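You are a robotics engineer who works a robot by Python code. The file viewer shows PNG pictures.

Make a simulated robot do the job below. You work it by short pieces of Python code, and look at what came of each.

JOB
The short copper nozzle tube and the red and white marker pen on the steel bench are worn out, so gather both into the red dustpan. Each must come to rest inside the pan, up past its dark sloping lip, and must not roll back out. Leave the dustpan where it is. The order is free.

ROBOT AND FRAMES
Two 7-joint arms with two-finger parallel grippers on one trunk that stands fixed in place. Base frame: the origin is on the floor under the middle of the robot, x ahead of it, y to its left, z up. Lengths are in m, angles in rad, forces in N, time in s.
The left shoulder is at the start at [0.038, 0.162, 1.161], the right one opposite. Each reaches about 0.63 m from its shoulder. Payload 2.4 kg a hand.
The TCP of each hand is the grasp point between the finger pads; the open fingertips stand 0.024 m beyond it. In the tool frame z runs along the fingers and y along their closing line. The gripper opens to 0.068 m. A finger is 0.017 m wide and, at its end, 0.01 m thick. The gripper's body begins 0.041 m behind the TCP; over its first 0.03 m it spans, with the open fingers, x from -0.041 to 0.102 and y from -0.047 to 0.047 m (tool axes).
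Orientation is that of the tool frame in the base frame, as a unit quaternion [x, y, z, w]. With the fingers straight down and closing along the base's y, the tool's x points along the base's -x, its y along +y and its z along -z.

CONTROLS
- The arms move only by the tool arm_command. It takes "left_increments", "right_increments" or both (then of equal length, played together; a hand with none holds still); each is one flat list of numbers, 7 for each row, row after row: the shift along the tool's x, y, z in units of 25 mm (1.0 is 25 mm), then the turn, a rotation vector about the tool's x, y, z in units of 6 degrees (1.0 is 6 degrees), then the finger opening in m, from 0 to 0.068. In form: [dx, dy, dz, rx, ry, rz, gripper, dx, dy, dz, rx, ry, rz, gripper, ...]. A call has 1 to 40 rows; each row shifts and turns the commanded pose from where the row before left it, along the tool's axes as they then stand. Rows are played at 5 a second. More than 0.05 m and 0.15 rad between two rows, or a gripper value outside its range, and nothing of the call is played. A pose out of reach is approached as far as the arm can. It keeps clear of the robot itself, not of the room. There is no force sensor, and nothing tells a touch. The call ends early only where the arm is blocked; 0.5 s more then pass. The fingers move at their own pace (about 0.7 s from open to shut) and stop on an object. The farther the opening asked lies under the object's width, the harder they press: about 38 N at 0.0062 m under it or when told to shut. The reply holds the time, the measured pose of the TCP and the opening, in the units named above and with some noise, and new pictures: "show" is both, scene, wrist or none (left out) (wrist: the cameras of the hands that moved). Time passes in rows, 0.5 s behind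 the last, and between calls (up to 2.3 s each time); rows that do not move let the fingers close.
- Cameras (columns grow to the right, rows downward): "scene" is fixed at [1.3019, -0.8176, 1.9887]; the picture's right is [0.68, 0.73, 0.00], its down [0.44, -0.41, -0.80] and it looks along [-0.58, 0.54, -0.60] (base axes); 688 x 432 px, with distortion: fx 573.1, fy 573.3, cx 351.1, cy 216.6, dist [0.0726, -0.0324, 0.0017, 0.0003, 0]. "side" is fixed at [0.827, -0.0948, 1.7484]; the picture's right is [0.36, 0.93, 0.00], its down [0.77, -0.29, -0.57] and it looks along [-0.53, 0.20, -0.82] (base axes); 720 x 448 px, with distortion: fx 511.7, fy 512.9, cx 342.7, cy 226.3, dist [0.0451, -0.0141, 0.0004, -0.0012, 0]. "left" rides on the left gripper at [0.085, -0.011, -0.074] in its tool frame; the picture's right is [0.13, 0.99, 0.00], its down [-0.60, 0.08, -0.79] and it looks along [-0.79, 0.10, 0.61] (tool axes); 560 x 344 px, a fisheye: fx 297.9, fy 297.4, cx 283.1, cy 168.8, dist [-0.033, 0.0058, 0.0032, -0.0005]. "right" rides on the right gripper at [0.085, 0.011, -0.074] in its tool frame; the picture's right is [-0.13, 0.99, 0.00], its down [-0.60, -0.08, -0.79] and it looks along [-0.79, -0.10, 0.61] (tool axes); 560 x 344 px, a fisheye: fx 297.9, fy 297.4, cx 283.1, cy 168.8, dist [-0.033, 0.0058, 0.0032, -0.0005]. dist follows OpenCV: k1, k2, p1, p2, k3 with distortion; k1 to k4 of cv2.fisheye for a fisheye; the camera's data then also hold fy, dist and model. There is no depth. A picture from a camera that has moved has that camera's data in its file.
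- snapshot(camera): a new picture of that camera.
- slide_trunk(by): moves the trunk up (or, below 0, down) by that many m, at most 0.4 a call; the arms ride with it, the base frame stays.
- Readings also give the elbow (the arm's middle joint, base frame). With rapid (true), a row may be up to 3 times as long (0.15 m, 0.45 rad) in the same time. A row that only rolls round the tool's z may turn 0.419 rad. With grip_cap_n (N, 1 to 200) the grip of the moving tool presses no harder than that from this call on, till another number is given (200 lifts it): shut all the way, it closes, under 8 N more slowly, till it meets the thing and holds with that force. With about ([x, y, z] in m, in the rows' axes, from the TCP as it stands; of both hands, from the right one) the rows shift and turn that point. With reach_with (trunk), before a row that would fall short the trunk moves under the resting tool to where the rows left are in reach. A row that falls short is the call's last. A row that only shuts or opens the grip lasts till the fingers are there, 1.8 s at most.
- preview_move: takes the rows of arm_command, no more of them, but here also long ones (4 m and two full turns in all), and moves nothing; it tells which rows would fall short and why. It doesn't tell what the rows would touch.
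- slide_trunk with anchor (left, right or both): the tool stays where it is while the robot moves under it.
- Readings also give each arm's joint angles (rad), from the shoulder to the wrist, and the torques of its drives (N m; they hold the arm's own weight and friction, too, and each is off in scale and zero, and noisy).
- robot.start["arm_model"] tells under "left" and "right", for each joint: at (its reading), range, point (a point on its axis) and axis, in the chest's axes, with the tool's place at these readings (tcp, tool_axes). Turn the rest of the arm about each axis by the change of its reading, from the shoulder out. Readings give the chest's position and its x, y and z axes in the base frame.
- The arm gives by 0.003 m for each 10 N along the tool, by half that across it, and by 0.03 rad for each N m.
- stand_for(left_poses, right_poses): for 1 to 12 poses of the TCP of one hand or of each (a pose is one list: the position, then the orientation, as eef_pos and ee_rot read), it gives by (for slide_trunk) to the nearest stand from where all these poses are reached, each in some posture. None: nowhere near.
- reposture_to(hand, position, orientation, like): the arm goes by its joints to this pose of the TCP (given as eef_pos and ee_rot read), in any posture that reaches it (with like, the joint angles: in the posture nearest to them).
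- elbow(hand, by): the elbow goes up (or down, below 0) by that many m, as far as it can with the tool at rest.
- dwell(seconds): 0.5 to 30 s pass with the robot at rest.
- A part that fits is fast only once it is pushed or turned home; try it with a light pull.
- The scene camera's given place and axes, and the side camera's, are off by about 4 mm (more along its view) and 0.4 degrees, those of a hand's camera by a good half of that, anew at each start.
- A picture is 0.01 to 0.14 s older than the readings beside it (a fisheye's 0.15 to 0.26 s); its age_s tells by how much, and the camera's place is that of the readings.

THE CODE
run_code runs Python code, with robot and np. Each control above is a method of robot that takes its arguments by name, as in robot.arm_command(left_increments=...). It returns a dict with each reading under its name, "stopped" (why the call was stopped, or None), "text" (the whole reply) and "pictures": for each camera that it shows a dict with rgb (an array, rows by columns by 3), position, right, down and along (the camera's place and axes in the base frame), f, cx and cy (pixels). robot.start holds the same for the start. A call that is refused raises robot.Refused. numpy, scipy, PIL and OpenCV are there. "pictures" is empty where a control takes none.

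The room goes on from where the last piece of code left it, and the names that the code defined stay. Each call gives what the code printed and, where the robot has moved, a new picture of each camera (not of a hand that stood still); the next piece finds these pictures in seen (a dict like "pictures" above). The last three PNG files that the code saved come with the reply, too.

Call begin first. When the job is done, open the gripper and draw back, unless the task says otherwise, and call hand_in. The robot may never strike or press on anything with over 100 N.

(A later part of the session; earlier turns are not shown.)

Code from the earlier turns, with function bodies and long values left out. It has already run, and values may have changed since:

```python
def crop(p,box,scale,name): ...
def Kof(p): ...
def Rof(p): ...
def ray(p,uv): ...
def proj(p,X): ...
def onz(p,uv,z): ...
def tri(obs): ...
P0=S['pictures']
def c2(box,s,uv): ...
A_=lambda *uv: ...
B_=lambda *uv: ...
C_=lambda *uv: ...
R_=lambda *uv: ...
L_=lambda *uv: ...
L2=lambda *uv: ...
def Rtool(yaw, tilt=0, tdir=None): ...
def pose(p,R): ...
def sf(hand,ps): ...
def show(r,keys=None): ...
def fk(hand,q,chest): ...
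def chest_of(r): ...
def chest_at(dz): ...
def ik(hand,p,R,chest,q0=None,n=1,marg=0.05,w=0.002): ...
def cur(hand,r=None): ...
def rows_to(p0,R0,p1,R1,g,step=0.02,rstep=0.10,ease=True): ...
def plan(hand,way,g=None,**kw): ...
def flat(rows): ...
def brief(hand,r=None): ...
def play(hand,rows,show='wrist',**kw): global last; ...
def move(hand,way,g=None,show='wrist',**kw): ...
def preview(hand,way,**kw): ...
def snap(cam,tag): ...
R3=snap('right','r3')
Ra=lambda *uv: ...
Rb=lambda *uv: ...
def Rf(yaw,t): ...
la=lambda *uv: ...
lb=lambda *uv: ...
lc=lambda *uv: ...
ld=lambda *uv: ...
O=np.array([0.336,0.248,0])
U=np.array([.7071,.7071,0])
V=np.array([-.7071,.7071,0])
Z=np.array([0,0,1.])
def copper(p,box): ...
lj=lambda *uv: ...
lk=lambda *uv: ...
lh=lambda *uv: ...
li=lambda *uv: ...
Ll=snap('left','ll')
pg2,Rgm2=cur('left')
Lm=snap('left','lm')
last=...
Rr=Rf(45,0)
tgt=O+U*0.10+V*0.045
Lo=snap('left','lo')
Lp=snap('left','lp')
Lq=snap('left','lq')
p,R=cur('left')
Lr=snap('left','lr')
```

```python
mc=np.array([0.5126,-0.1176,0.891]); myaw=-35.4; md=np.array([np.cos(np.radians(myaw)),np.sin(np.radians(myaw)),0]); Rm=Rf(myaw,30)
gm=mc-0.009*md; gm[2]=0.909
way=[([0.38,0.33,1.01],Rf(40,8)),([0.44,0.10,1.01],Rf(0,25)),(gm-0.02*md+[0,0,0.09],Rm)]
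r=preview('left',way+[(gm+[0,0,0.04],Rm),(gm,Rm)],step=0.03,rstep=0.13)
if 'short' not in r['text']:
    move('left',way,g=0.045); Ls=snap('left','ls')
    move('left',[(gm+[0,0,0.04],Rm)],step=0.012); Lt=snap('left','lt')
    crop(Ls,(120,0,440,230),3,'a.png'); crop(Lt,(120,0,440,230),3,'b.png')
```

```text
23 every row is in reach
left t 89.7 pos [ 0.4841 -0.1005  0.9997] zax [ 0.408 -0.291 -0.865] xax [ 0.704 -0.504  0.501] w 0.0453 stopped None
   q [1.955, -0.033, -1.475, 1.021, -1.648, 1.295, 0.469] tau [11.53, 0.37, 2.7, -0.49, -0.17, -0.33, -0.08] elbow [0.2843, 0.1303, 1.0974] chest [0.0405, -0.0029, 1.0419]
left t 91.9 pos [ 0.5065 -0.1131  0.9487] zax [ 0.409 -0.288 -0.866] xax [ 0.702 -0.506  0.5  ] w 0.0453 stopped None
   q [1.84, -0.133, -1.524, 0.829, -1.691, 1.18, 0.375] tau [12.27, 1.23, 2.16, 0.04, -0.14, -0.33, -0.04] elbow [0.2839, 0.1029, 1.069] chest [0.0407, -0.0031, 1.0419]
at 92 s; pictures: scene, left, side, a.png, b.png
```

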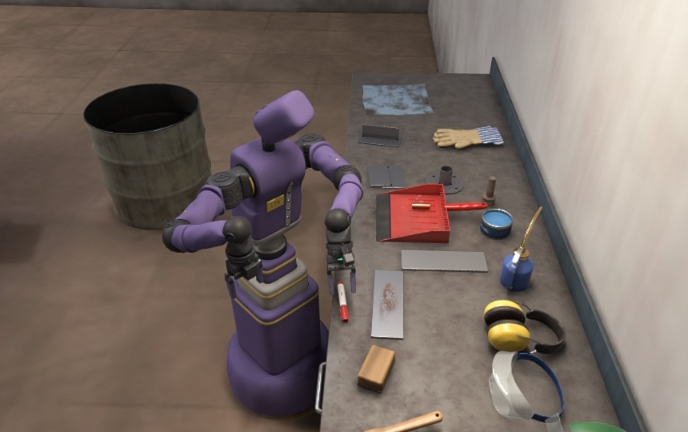

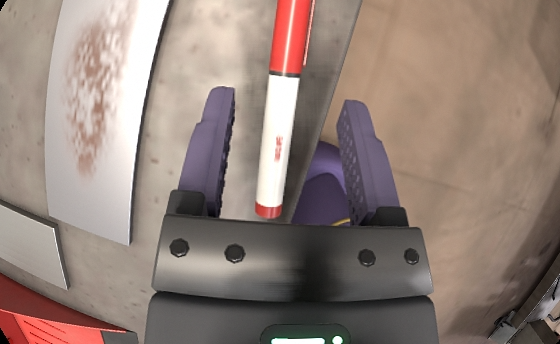

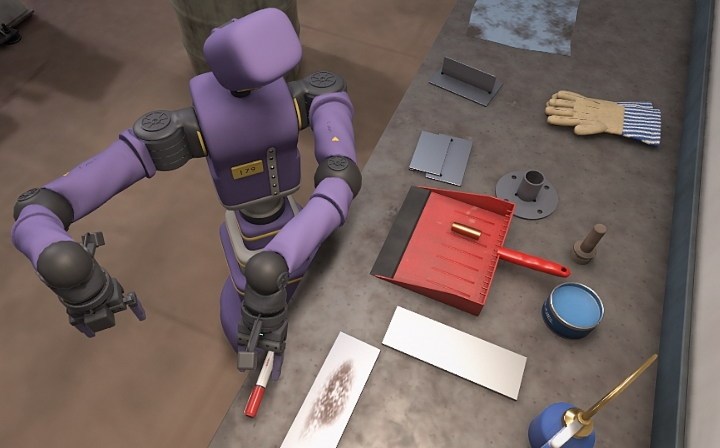

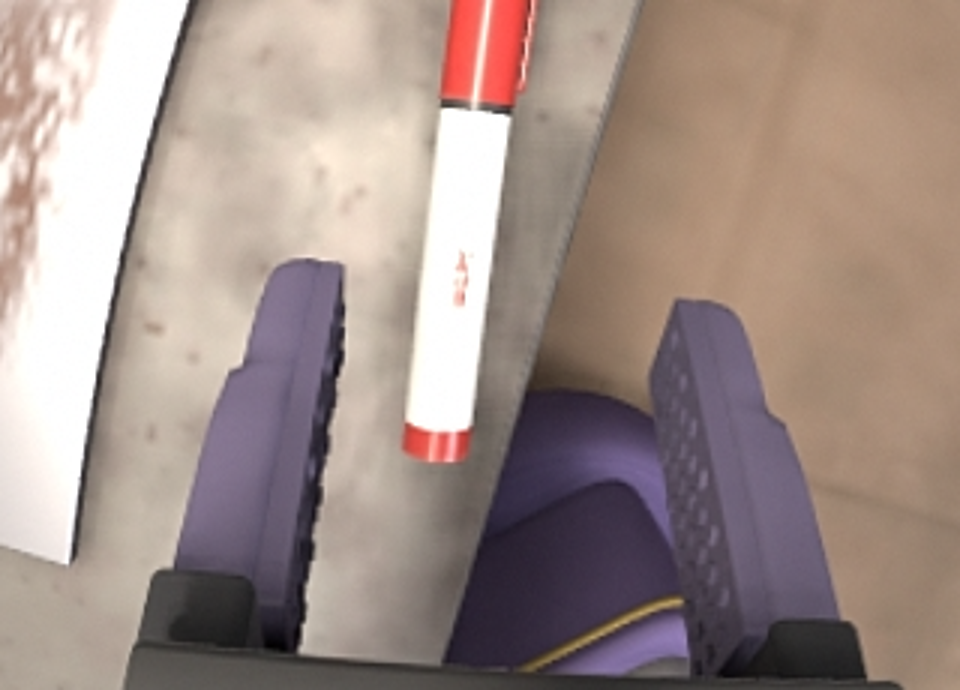

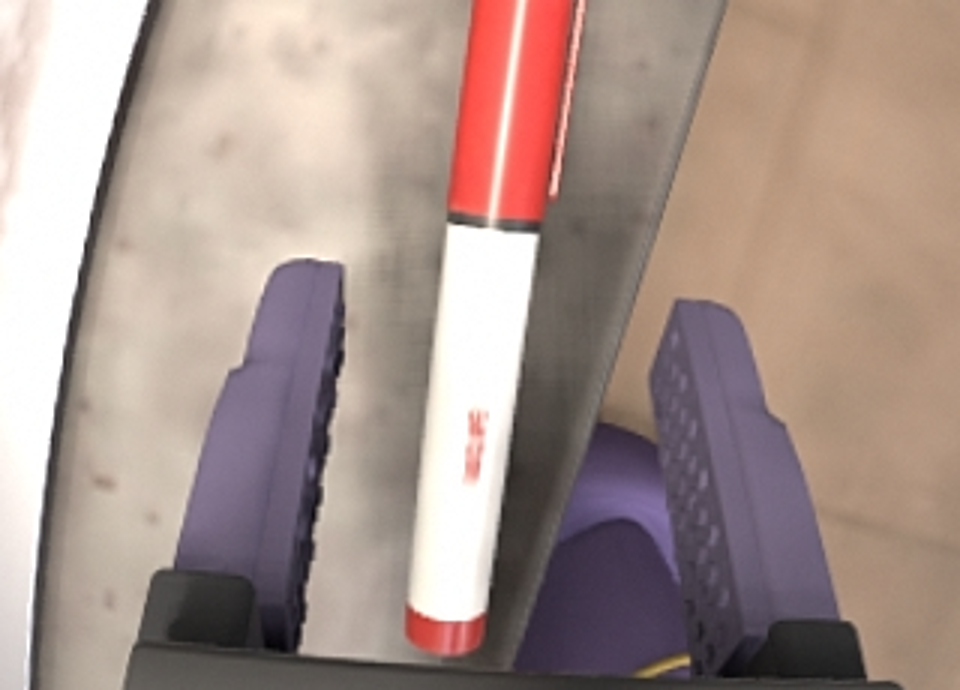

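```python
ls=lambda *uv:(Ls,c2((120,0),3,uv)); lt=lambda *uv:(Lt,c2((120,0),3,uv))
for im,j,t in ((Ls,ls(477,108),ls(435,456)),(Lt,lt(493,226),lt(444,640))):
    J=onz(im,j[1],.891); Tl=onz(im,t[1],.891); print(J,Tl,np.degrees(np.arctan2(*(J-Tl)[1::-1])))
print('dia',np.linalg.norm(onz(Lt,lt(447,230)[1],.891)-onz(Lt,lt(539,237)[1],.891)))
print(tri([lt(493,226),Ra(270,215),Rb(398,258)]))
md=(J-Tl)/np.linalg.norm(J-Tl); myaw=np.degrees(np.arctan2(md[1],md[0])); Rm=Rf(myaw,30)
mc=Tl+0.069*md; gm=mc-0.009*md-0.0015*Rm.as_matrix()[:,1]; gm[2]=0.9085; print(gm)
move('left',[(gm+[0,0,0.012],Rm)],step=0.01)
move('left',[(gm,Rm)],step=0.004)
Lu=snap('left','lu'); crop(Lu,(120,0,440,230),3,'a.png')
Ru=robot.snapshot(camera='right')['pictures']['right']; crop(Ru,(410,80,560,220),6,'b.png')
```

```text
[ 0.5264 -0.1293  0.891 ] [ 0.4553 -0.0772  0.891 ] -36.26670581612385
[ 0.5248 -0.1275  0.891 ] [ 0.4538 -0.0759  0.891 ] -35.990743854039394
dia 0.017049135348516965
(array([ 0.526 , -0.1281,  0.8946]), array([0.0011, 0.001 , 0.0015]))
[ 0.5033 -0.11    0.9085]
left t 93.6 pos [ 0.5044 -0.1087  0.9188] zax [ 0.408 -0.289 -0.866] xax [ 0.704 -0.504  0.5  ] w 0.0453 stopped None
   q [1.784, -0.089, -1.564, 0.923, -1.737, 1.127, 0.436] tau [11.63, 0.75, 2.52, 0.02, -0.2, -0.31, -0.02] elbow [0.2894, 0.1143, 1.0569] chest [0.0407, -0.0031, 1.0419]
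left t 94.7 pos [ 0.5035 -0.1104  0.9102] zax [ 0.398 -0.296 -0.868] xax [ 0.703 -0.51   0.496] w 0.0453 stopped None
   q [1.761, -0.094, -1.567, 0.911, -1.737, 1.11, 0.422] tau [11.6, 0.67, 2.83, -0.13, -0.12, -0.32, -0.06] elbow [0.2904, 0.1139, 1.0489] chest [0.0407, -0.0031, 1.0419]
at 95 s; pictures: scene, left, side, a.png, b.png
```

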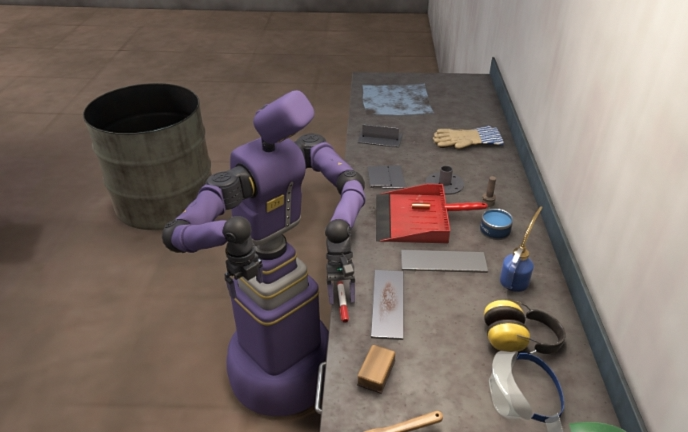

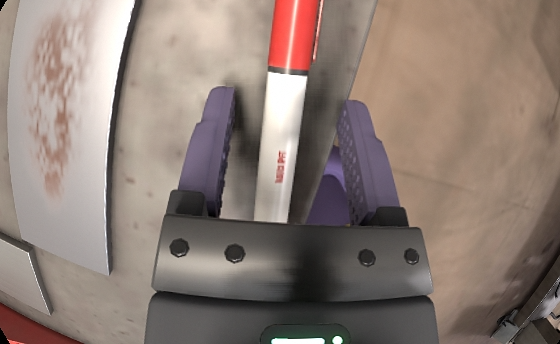

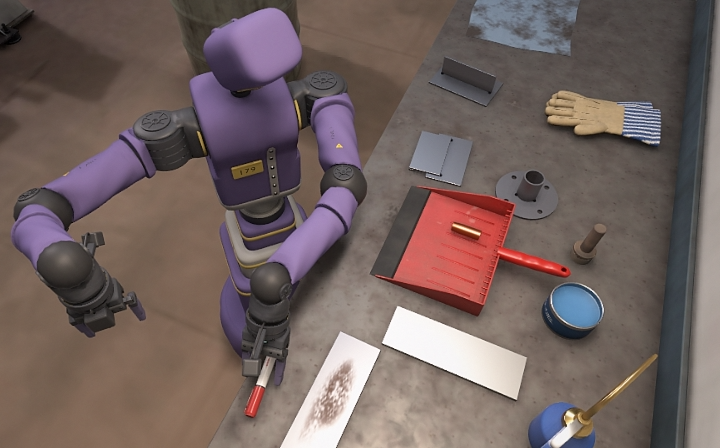

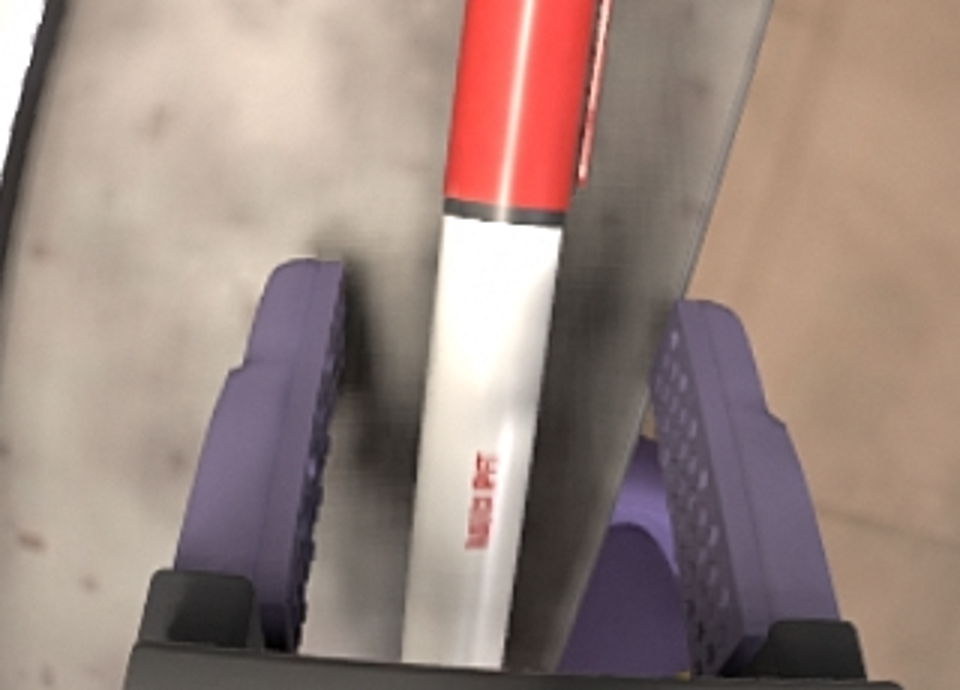

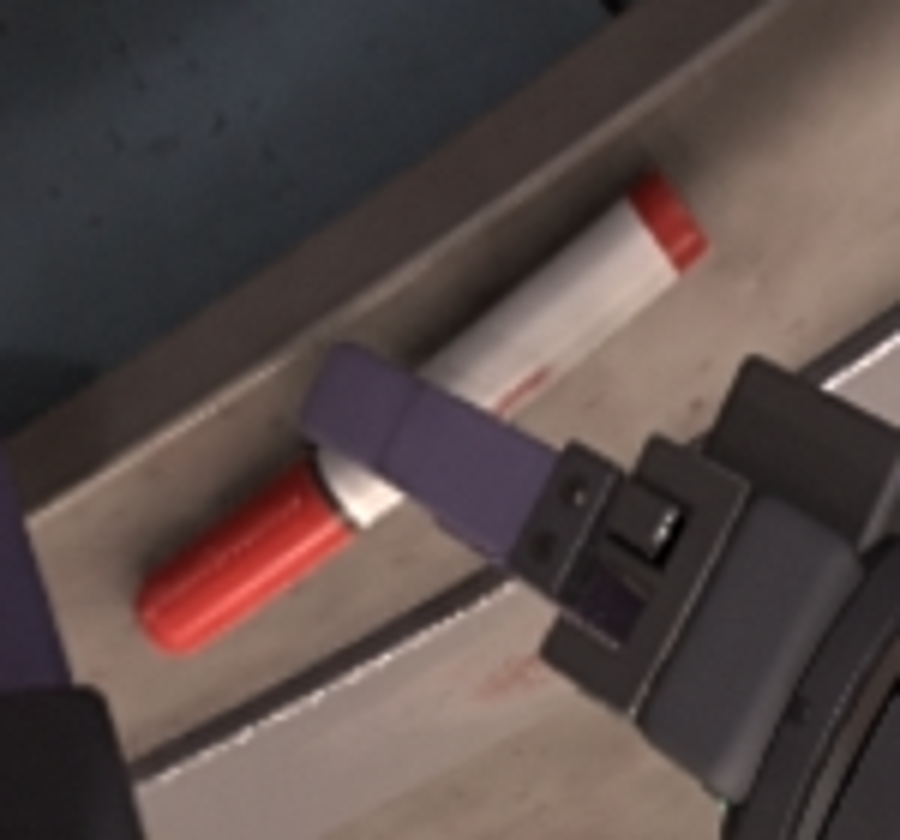

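```python
play('left',[[0,0,0,0,0,0,0.027],[0,0,0,0,0,0,0.027]])
zs=[]
for i in range(3):
    r=robot.dwell(seconds=0.5); last={**last,**r}; zs.append(r['left_eef_pos'])
print(np.array(zs))
dz=0.9082-np.mean(zs,0)[2]; print('dz',dz)
p,R=cur('left')
if dz<-0.0005: play('left',[list(R.inv().apply([0,0,dz])/0.025)+[0,0,0,0.027]])
Lv=snap('left','lv'); crop(Lv,(120,0,440,230),3,'a.png')
Ru=robot.snapshot(camera='right')['pictures']['right']; crop(Ru,(410,80,560,220),6,'b.png')
```

```text
left t 96.0 pos [ 0.5035 -0.1105  0.9105] zax [ 0.396 -0.295 -0.869] xax [ 0.705 -0.508  0.494] w 0.0272 stopped None
   q [1.761, -0.096, -1.567, 0.909, -1.737, 1.112, 0.421] tau [11.92, 0.22, 2.53, 0.12, -0.17, -0.33, -0.02] elbow [0.2902, 0.1106, 1.0495] chest [0.0407, -0.0031, 1.0419]
[[ 0.5035 -0.1104  0.9104]
 [ 0.5035 -0.1104  0.9104]
 [ 0.5035 -0.1104  0.9104]]
dz -0.0021999999999999797
left t 98.0 pos [ 0.5027 -0.1123  0.9083] zax [ 0.396 -0.295 -0.869] xax [ 0.705 -0.508  0.494] w 0.0272 stopped None
   q [1.758, -0.096, -1.569, 0.911, -1.738, 1.108, 0.424] tau [11.77, -0.07, 2.51, 0.13, -0.15, -0.31, -0.05] elbow [0.2907, 0.1141, 1.0494] chest [0.0407, -0.0031, 1.0419]
at 99 s; pictures: scene, left, side, a.png, b.png
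```

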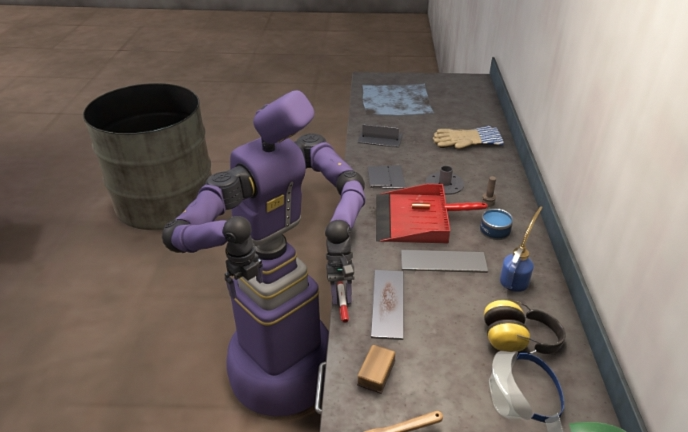

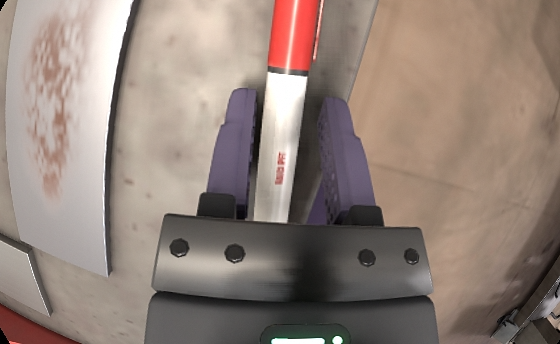

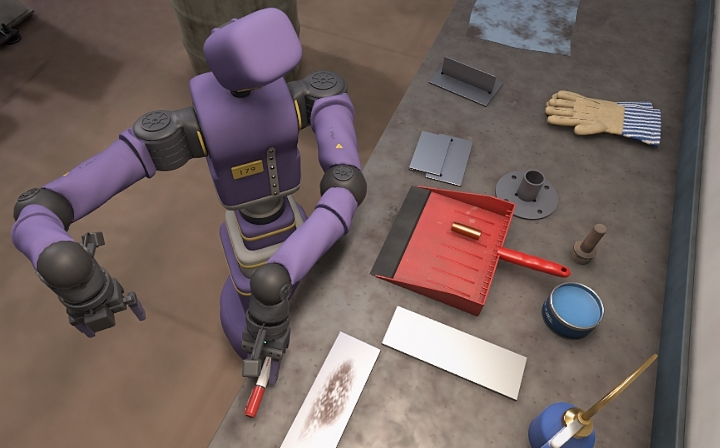

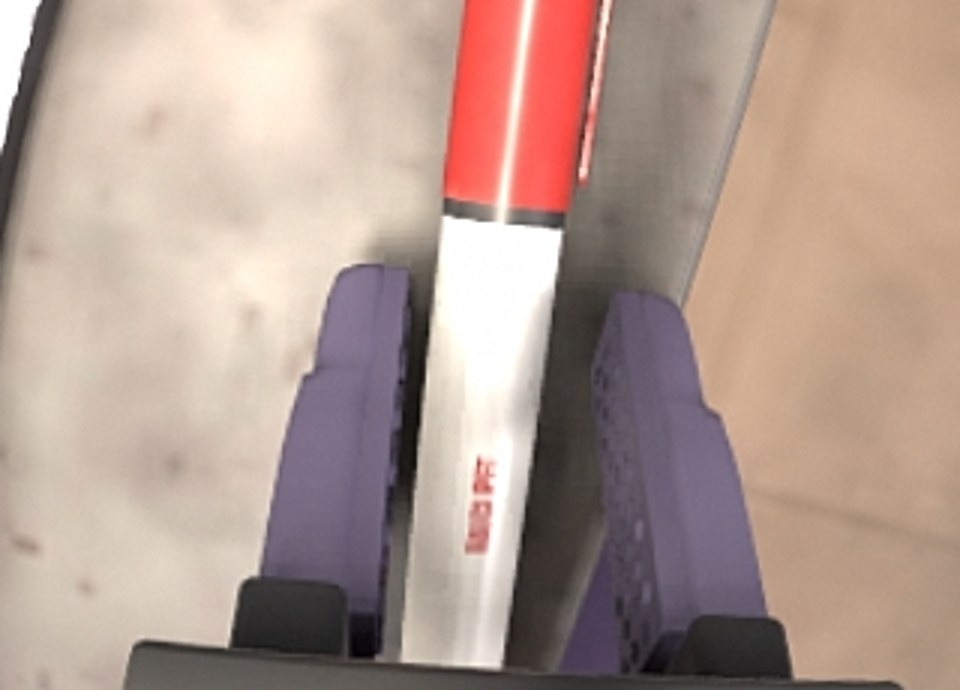

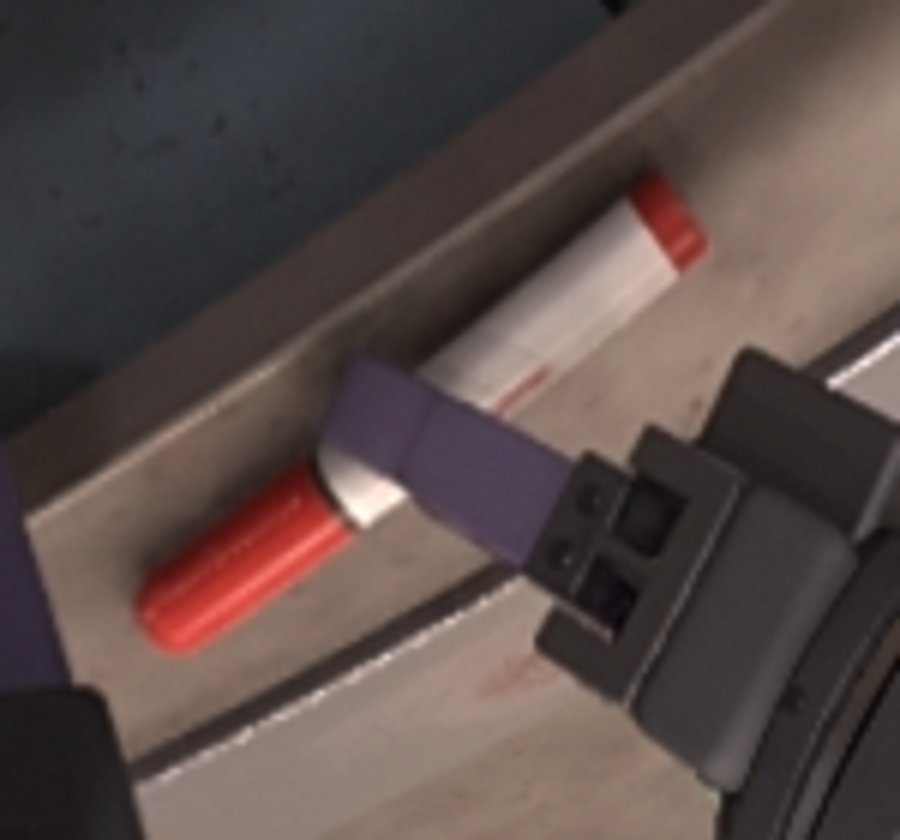

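```python
play('left',[[0,-0.0015/0.025,0,0,0,0,0.027]])
play('left',[[0,0,0,0,0,0,0.0],[0,0,0,0,0,0,0.0]],grip_cap_n=32)
pg3,Rgm3=cur('left'); Lw=snap('left','lw'); crop(Lw,(120,0,440,230),3,'a.png')
if 0.012<last['left_width']<0.021:
    move('left',[(pg3+[0,0,0.014],None)],step=0.006)
    if last['left_width']>0.012:
        move('left',[(pg3+[0.005,0.035,0.024],None)],step=0.01)
    Lx=snap('left','lx'); crop(Lx,(120,0,440,230),3,'b.png')
    Ru=robot.snapshot(camera='right')['pictures']['right']; crop(Ru,(410,80,560,220),6,'c.png')
```

```text
left t 98.9 pos [ 0.5036 -0.1104  0.9085] zax [ 0.396 -0.295 -0.869] xax [ 0.705 -0.508  0.494] w 0.0272 stopped None
   q [1.758, -0.094, -1.567, 0.908, -1.737, 1.108, 0.419] tau [11.42, 0.59, 2.49, 0.09, -0.14, -0.34, -0.05] elbow [0.2898, 0.114, 1.0511] chest [0.0407, -0.0031, 1.0419]
left t 100.2 pos [ 0.5037 -0.11    0.9085] zax [ 0.402 -0.299 -0.865] xax [ 0.702 -0.506  0.501] w 0.0156 stopped None
   q [1.758, -0.089, -1.569, 0.916, -1.742, 1.103, 0.424] tau [12.25, -0.6, 2.62, -0.18, -0.05, -0.26, -0.08] elbow [0.2898, 0.1151, 1.0476] chest [0.0406, -0.003, 1.0419]
left t 101.8 pos [ 0.5047 -0.1091  0.9219] zax [ 0.402 -0.299 -0.865] xax [ 0.702 -0.506  0.501] w 0.0156 stopped None
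   q [1.784, -0.091, -1.552, 0.909, -1.723, 1.129, 0.412] tau [12.51, -0.34, 2.64, -0.21, -0.13, -0.31, -0.05] elbow [0.2889, 0.1147, 1.0516] chest [0.0407, -0.0031, 1.0419]
left t 103.0 pos [ 0.5071 -0.0742  0.9321] zax [ 0.4   -0.3   -0.866] xax [ 0.702 -0.506  0.5  ] w 0.0156 stopped None
   q [1.803, 0.054, -1.539, 1.056, -1.71, 1.152, 0.41] tau [12.18, -0.59, 2.89, -0.15, -0.12, -0.27, -0.08] elbow [0.296, 0.1512, 1.0595] chest [0.0407, -0.0027, 1.0419]
at 104 s; pictures: scene, left, side, a.png, b.png, c.png
```

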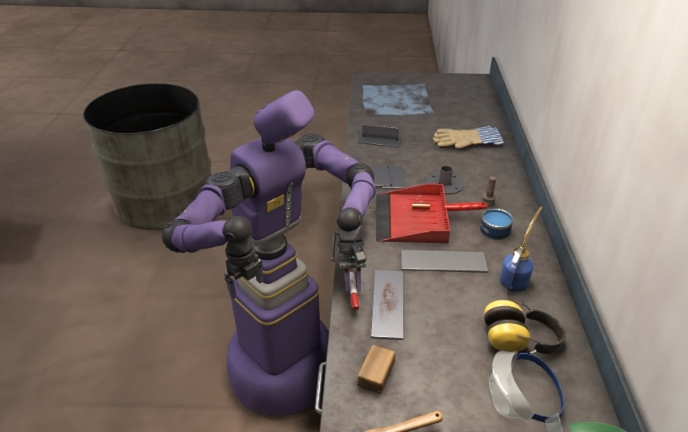

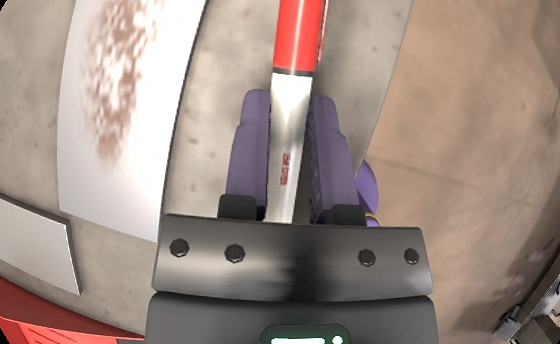

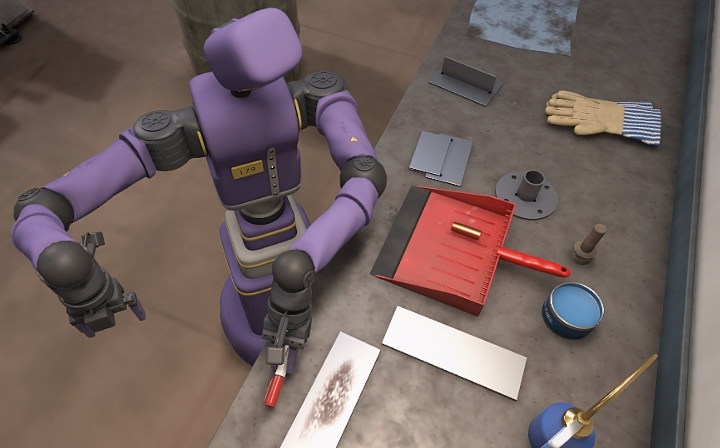

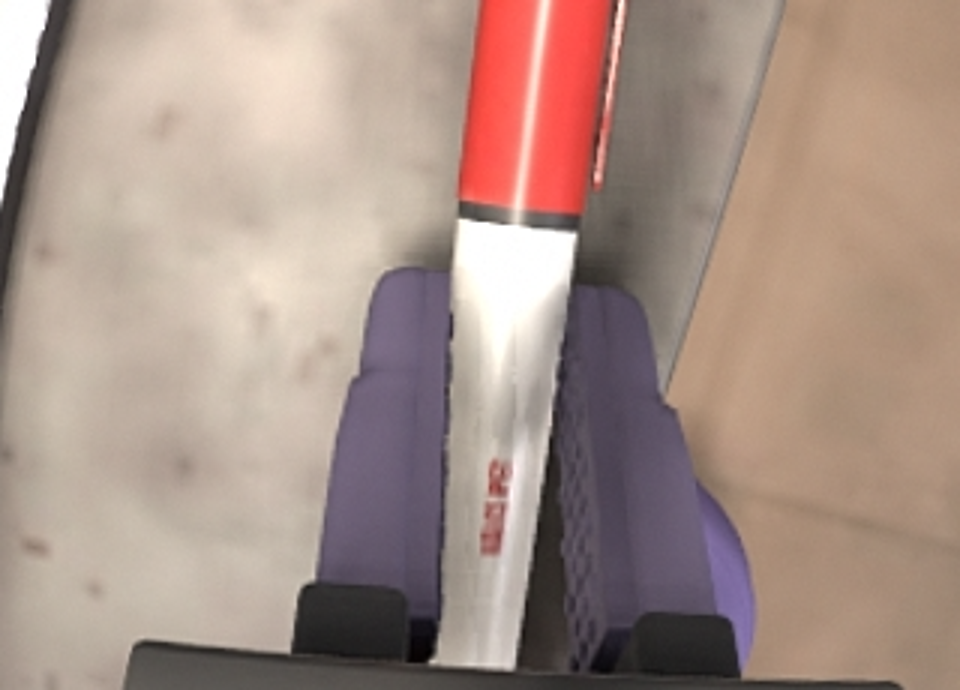

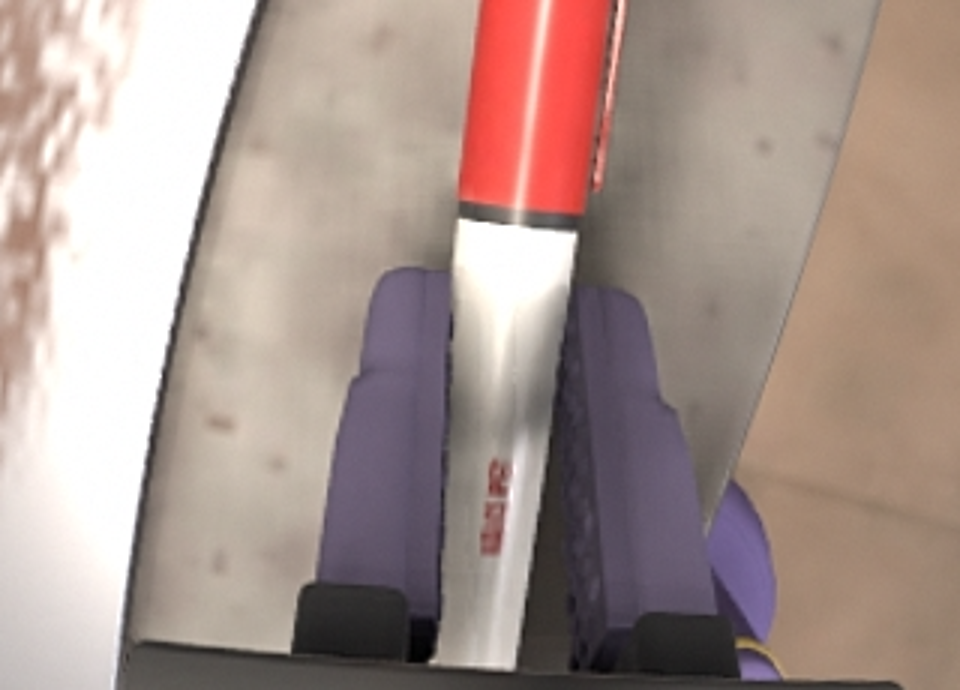

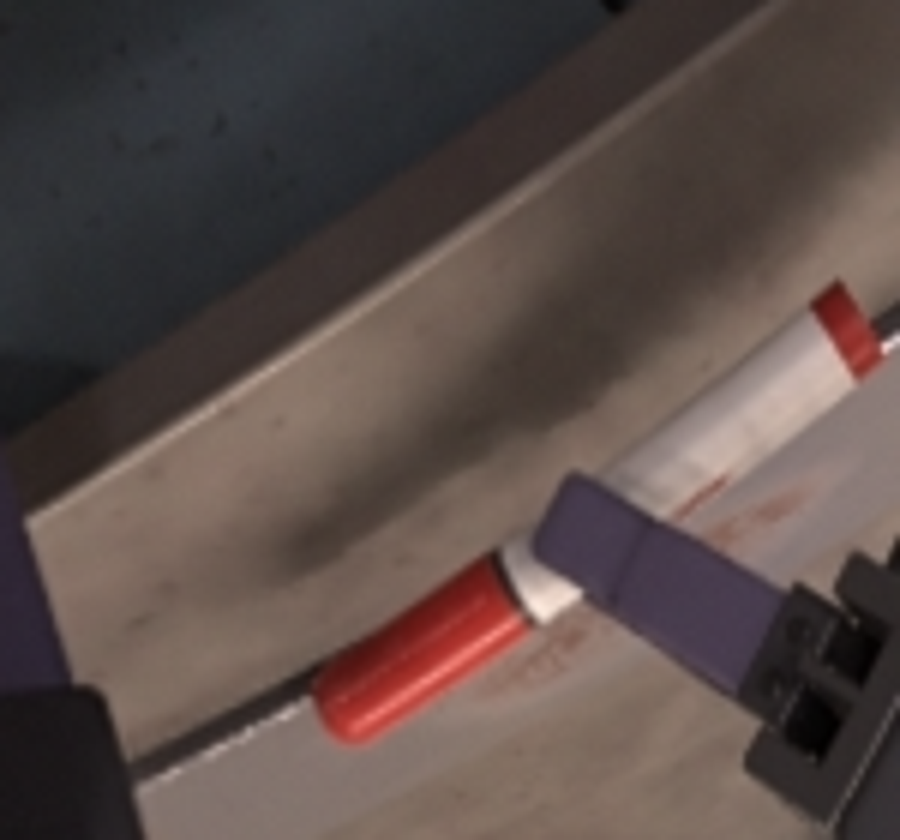

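```python
print('len',np.linalg.norm(onz(P0['side'],A_(347,226)[1],.891)-onz(P0['side'],A_(174,700)[1],.891)),np.linalg.norm(onz(R3,Rb(621,109)[1],.891)-onz(R3,Rb(285,332)[1],.891)))
Rp=Rf(45,30)
def uv2(u,v,z): return O+U*u+V*v+Z*z
way=[([0.47,0.03,0.94],Rf(-15,30)),([0.37,0.12,0.942],Rf(20,30)),(uv2(-0.01,-0.045,0.94),Rp),(uv2(0.055,-0.045,0.93),Rp)]
r=preview('left',way+[(uv2(0.06,-0.045,0.915),Rp),(uv2(0.08,-0.045,0.912),Rp)],step=0.03,rstep=0.13)
if 'short' not in r['text']:
    for w in way:
        r=move('left',[w],step=0.012,rstep=0.06)
        if r['stopped'] or last['left_width']<0.012: print('CHECK'); break
    Ly=snap('left','ly'); crop(Ly,(0,0,560,240),2,'a.png')
    sd=robot.snapshot(camera='scene')['pictures']['scene']; crop(sd,(350,150,490,260),7,'b.png')
```

```text
len 0.13838606357760086 0.13783567471108596
22 every row is in reach
left t 106.2 pos [0.4697 0.0304 0.9407] zax [ 0.484 -0.126 -0.866] xax [ 0.834 -0.233  0.5  ] w 0.0156 stopped None
   q [1.854, 0.473, -1.606, 1.662, -1.876, 1.283, 0.979] tau [10.71, 0.46, 3.45, -0.16, -0.41, -0.28, -0.08] elbow [0.2766, 0.2455, 1.0786] chest [0.0403, -0.0005, 1.0489]
left t 109.6 pos [0.3718 0.1192 0.9414] zax [ 0.471  0.172 -0.865] xax [0.811 0.3   0.502] w 0.0156 stopped None
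   q [1.96, 0.768, -1.609, 2.243, -1.868, 1.686, 1.794] tau [8.54, -0.54, 2.86, -0.5, -0.53, 0.04, -0.06] elbow [0.2443, 0.3118, 1.0817] chest [0.0419, -0.0008, 1.0402]
left t 111.8 pos [0.3601 0.2093 0.9405] zax [ 0.35   0.349 -0.869] xax [0.618 0.612 0.494] w 0.0156 stopped None
   q [1.997, 1.014, -1.658, 2.25, -1.843, 1.805, 1.95] tau [7.28, -1.4, 2.88, -0.71, -0.55, 0.05, -0.07] elbow [0.2008, 0.35, 1.0778] chest [0.0402, -0.0003, 1.0389]
left t 113.7 pos [0.4061 0.2556 0.9288] zax [ 0.356  0.357 -0.864] xax [0.61  0.611 0.504] w 0.0156 stopped None
   q [1.944, 1.068, -1.684, 2.012, -1.96, 1.674, 1.693] tau [8.72, -2.16, 3.15, -0.23, -0.52, 0.02, -0.04] elbow [0.1944, 0.3603, 1.0651] chest [0.0404, -0.0002, 1.039]
at 114 s; pictures: scene, left, side, a.png, b.png
```

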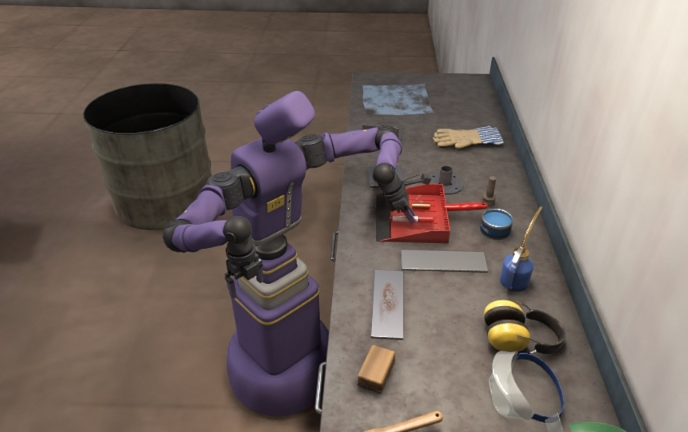

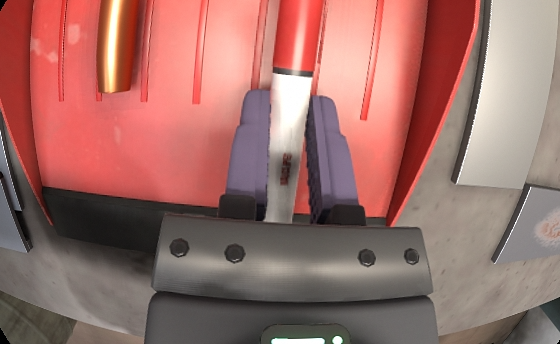

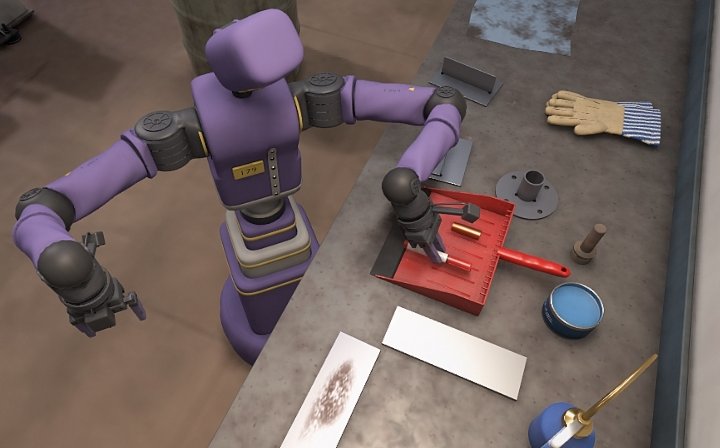

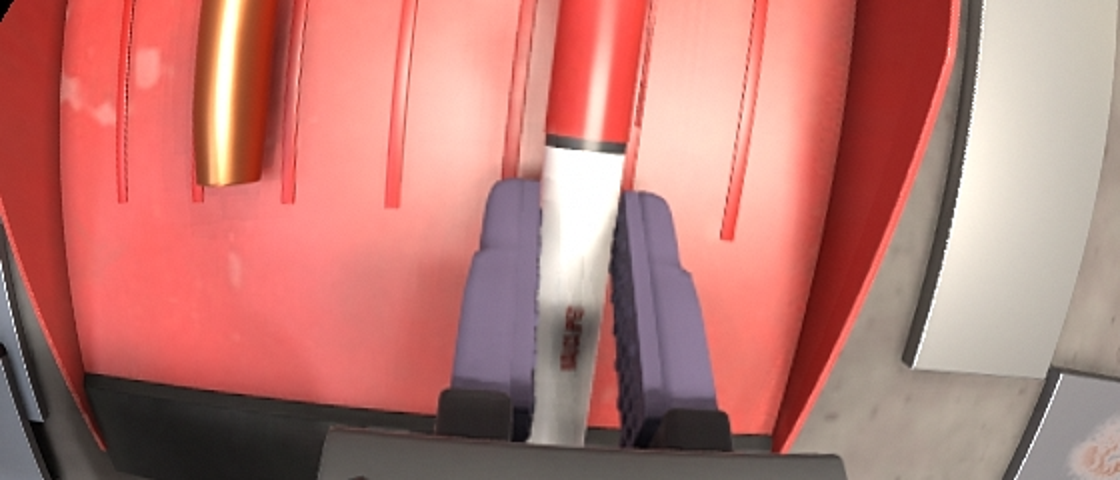

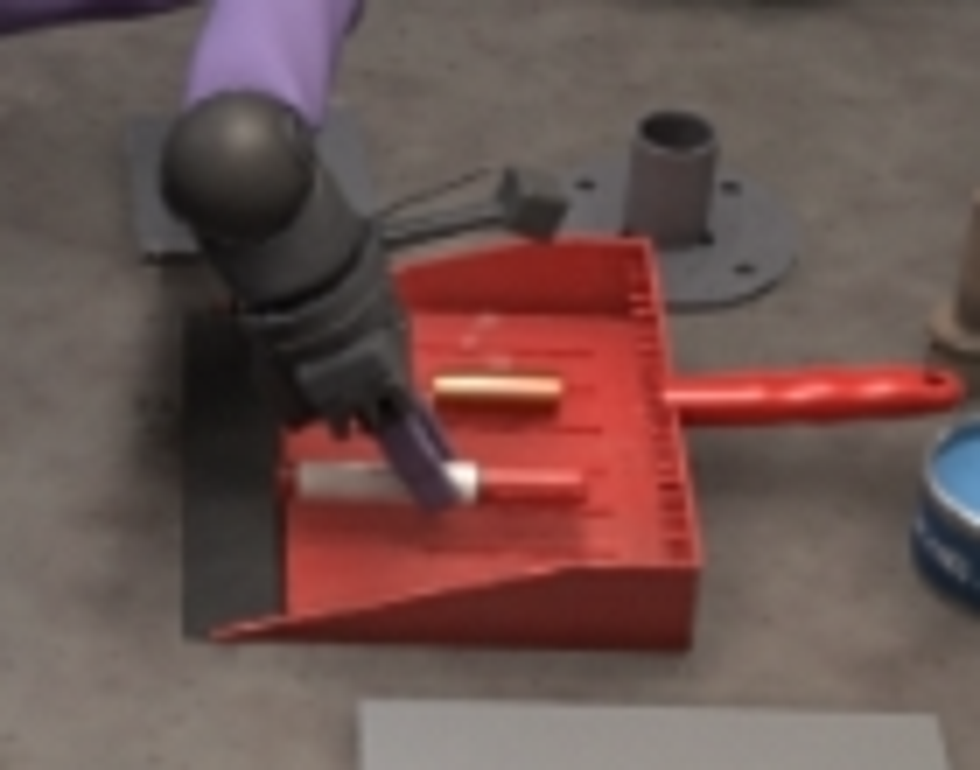

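```python
move('left',[(uv2(0.064,-0.045,0.918),Rp)],step=0.006)
move('left',[(uv2(0.080,-0.045,0.917),Rp)],step=0.006)
move('left',[(uv2(0.080,-0.045,0.9125),Rp)],step=0.003)
r=robot.dwell(seconds=0.5); last={**last,**r}
p,R=cur('left'); print((p-O)@U,(p-O)@V,p[2])
sd=robot.snapshot(camera='scene')['pictures']['scene']; crop(sd,(350,150,490,260),7,'a.png')
sd=robot.snapshot(camera='side')['pictures']['side']; crop(sd,(360,180,530,325),6,'b.png')
```

```text
left t 115.3 pos [0.4142 0.2604 0.9189] zax [ 0.356  0.357 -0.864] xax [0.61  0.611 0.504] w 0.0156 stopped None
   q [1.913, 1.066, -1.698, 1.976, -1.993, 1.63, 1.676] tau [8.4, -1.72, 3.18, -0.09, -0.54, 0.01, -0.03] elbow [0.1913, 0.3561, 1.06] chest [0.0405, -0.0001, 1.039]
left t 116.7 pos [0.4219 0.2738 0.9153] zax [ 0.348  0.352 -0.869] xax [0.614 0.616 0.495] w 0.0156 stopped None
   q [1.902, 1.073, -1.696, 1.904, -1.993, 1.593, 1.604] tau [8.89, -1.74, 3.22, -0.02, -0.51, -0.01, -0.03] elbow [0.1902, 0.3585, 1.0581] chest [0.0405, -0.0001, 1.039]
left t 117.3 pos [0.4241 0.2711 0.913 ] zax [ 0.361  0.347 -0.866] xax [0.614 0.61  0.501] w 0.0156 stopped None
   q [1.892, 1.072, -1.7, 1.913, -2.011, 1.58, 1.614] tau [8.29, -1.55, 3.35, -0.16, -0.45, -0.06, -0.07] elbow [0.191, 0.3614, 1.0546] chest [0.0405, -0.0001, 1.039]
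0.07862951999999997 -0.04596149999999996 0.913
at 118 s; pictures: scene, left, side, a.png, b.png
```

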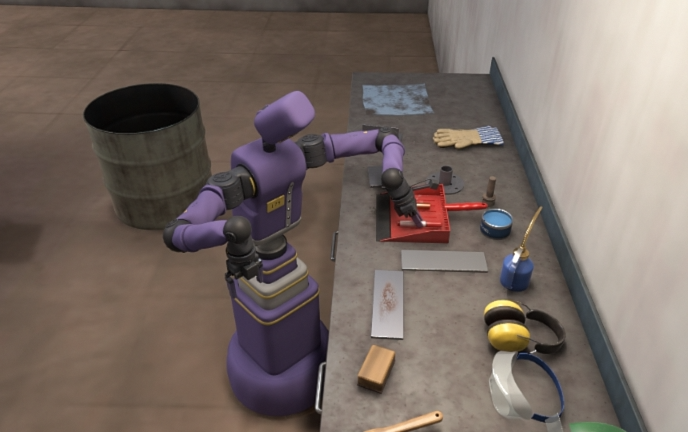

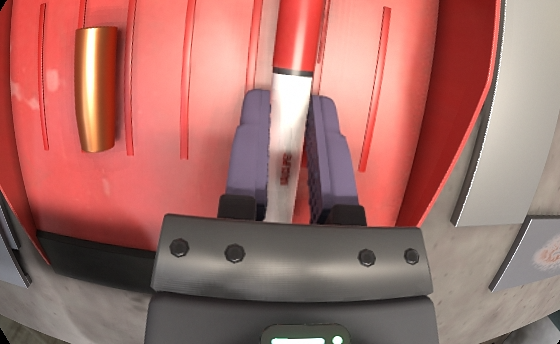

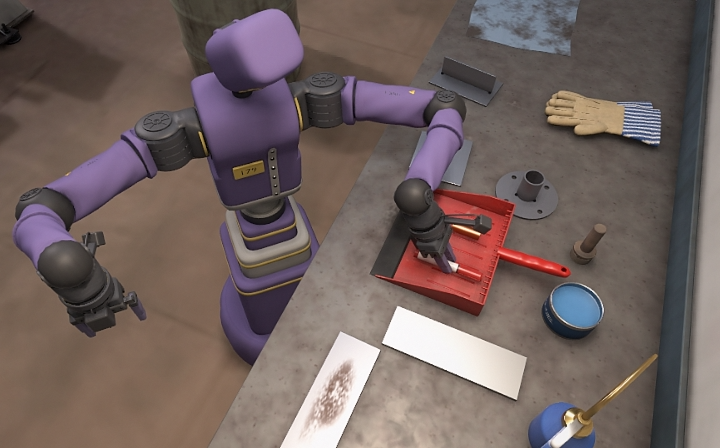

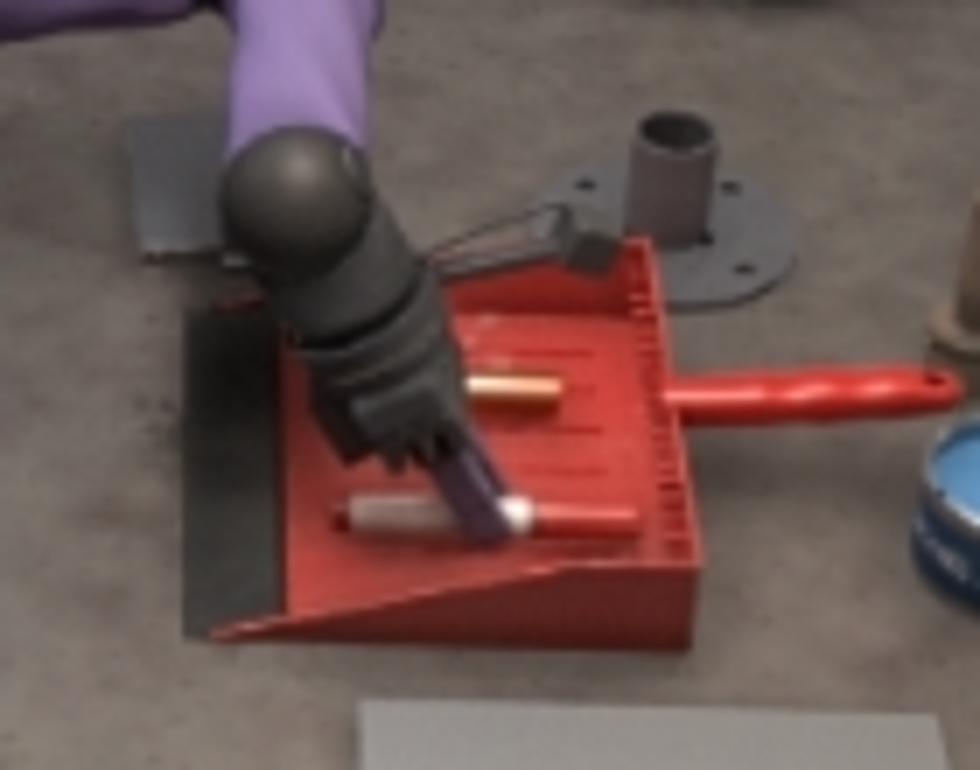

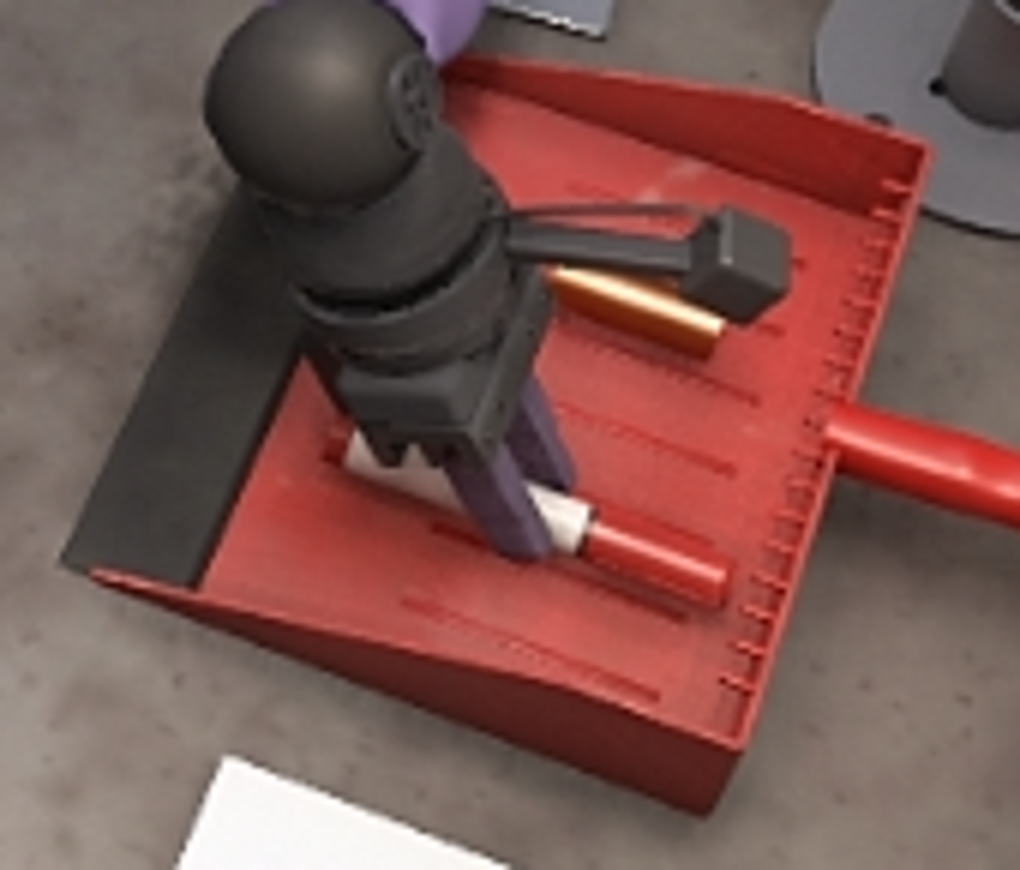

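```python
p,R=cur('left')
play('left',[list(R.inv().apply(U*0.002+Z*-0.001)/0.025)+[0,0,0,0.0]])
play('left',[[0,0,0,0,0,0,0.020]])
play('left',[[0,0,0,0,0,0,0.034],[0,0,0,0,0,0,0.034]])
p,R=cur('left')
move('left',[(p+[0,0,0.05],None)],step=0.01)
move('left',[(uv2(0.085,0.0,1.06),Rf(45,30))],g=0.068,step=0.018)
Lz=snap('left','lz'); crop(Lz,(0,0,560,240),2,'a.png')
```

```text
left t 118.3 pos [0.4263 0.2731 0.9122] zax [ 0.359  0.346 -0.867] xax [0.616 0.61  0.499] w 0.0156 stopped None
   q [1.89, 1.072, -1.7, 1.895, -2.009, 1.571, 1.602] tau [7.43, -1.93, 3.0, -0.27, -0.4, -0.11, -0.06] elbow [0.1931, 0.3626, 1.0552] chest [0.0403, -0.0002, 1.039]
left t 119.3 pos [0.4265 0.2749 0.911 ] zax [ 0.358  0.345 -0.868] xax [0.616 0.611 0.497] w 0.0201 stopped None
   q [1.888, 1.07, -1.7, 1.892, -2.011, 1.569, 1.599] tau [8.82, -1.05, 3.27, -0.22, -0.48, -0.04, -0.05] elbow [0.1931, 0.3626, 1.0552] chest [0.0405, -0.0001, 1.039]
left t 120.0 pos [0.4264 0.2746 0.9114] zax [ 0.357  0.347 -0.867] xax [0.616 0.61  0.498] w 0.0334 stopped None
   q [1.888, 1.07, -1.7, 1.892, -2.009, 1.571, 1.599] tau [8.44, -1.33, 3.27, -0.01, -0.47, -0.01, -0.07] elbow [0.1931, 0.3626, 1.0552] chest [0.0405, -0.0001, 1.039]
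left t 121.9 pos [0.4288 0.2745 0.9625] zax [ 0.357  0.345 -0.868] xax [0.615 0.612 0.497] w 0.0334 stopped None
   q [1.99, 1.047, -1.625, 1.841, -1.918, 1.688, 1.515] tau [8.27, -1.79, 3.11, -0.14, -0.53, -0.05, -0.02] elbow [0.1918, 0.3554, 1.0728] chest [0.0405, -0.0001, 1.039]
left t 124.2 pos [0.3959 0.3049 1.0592] zax [ 0.353  0.359 -0.864] xax [0.612 0.609 0.504] w 0.0677 stopped None
   q [2.197, 1.098, -1.508, 1.775, -1.801, 1.925, 1.319] tau [7.49, -3.49, 2.72, -0.32, -0.47, -0.12, -0.05] elbow [0.1715, 0.3595, 1.1039] chest [0.0402, 0.0002, 1.0444]
at 125 s; pictures: scene, left, side, a.png
```

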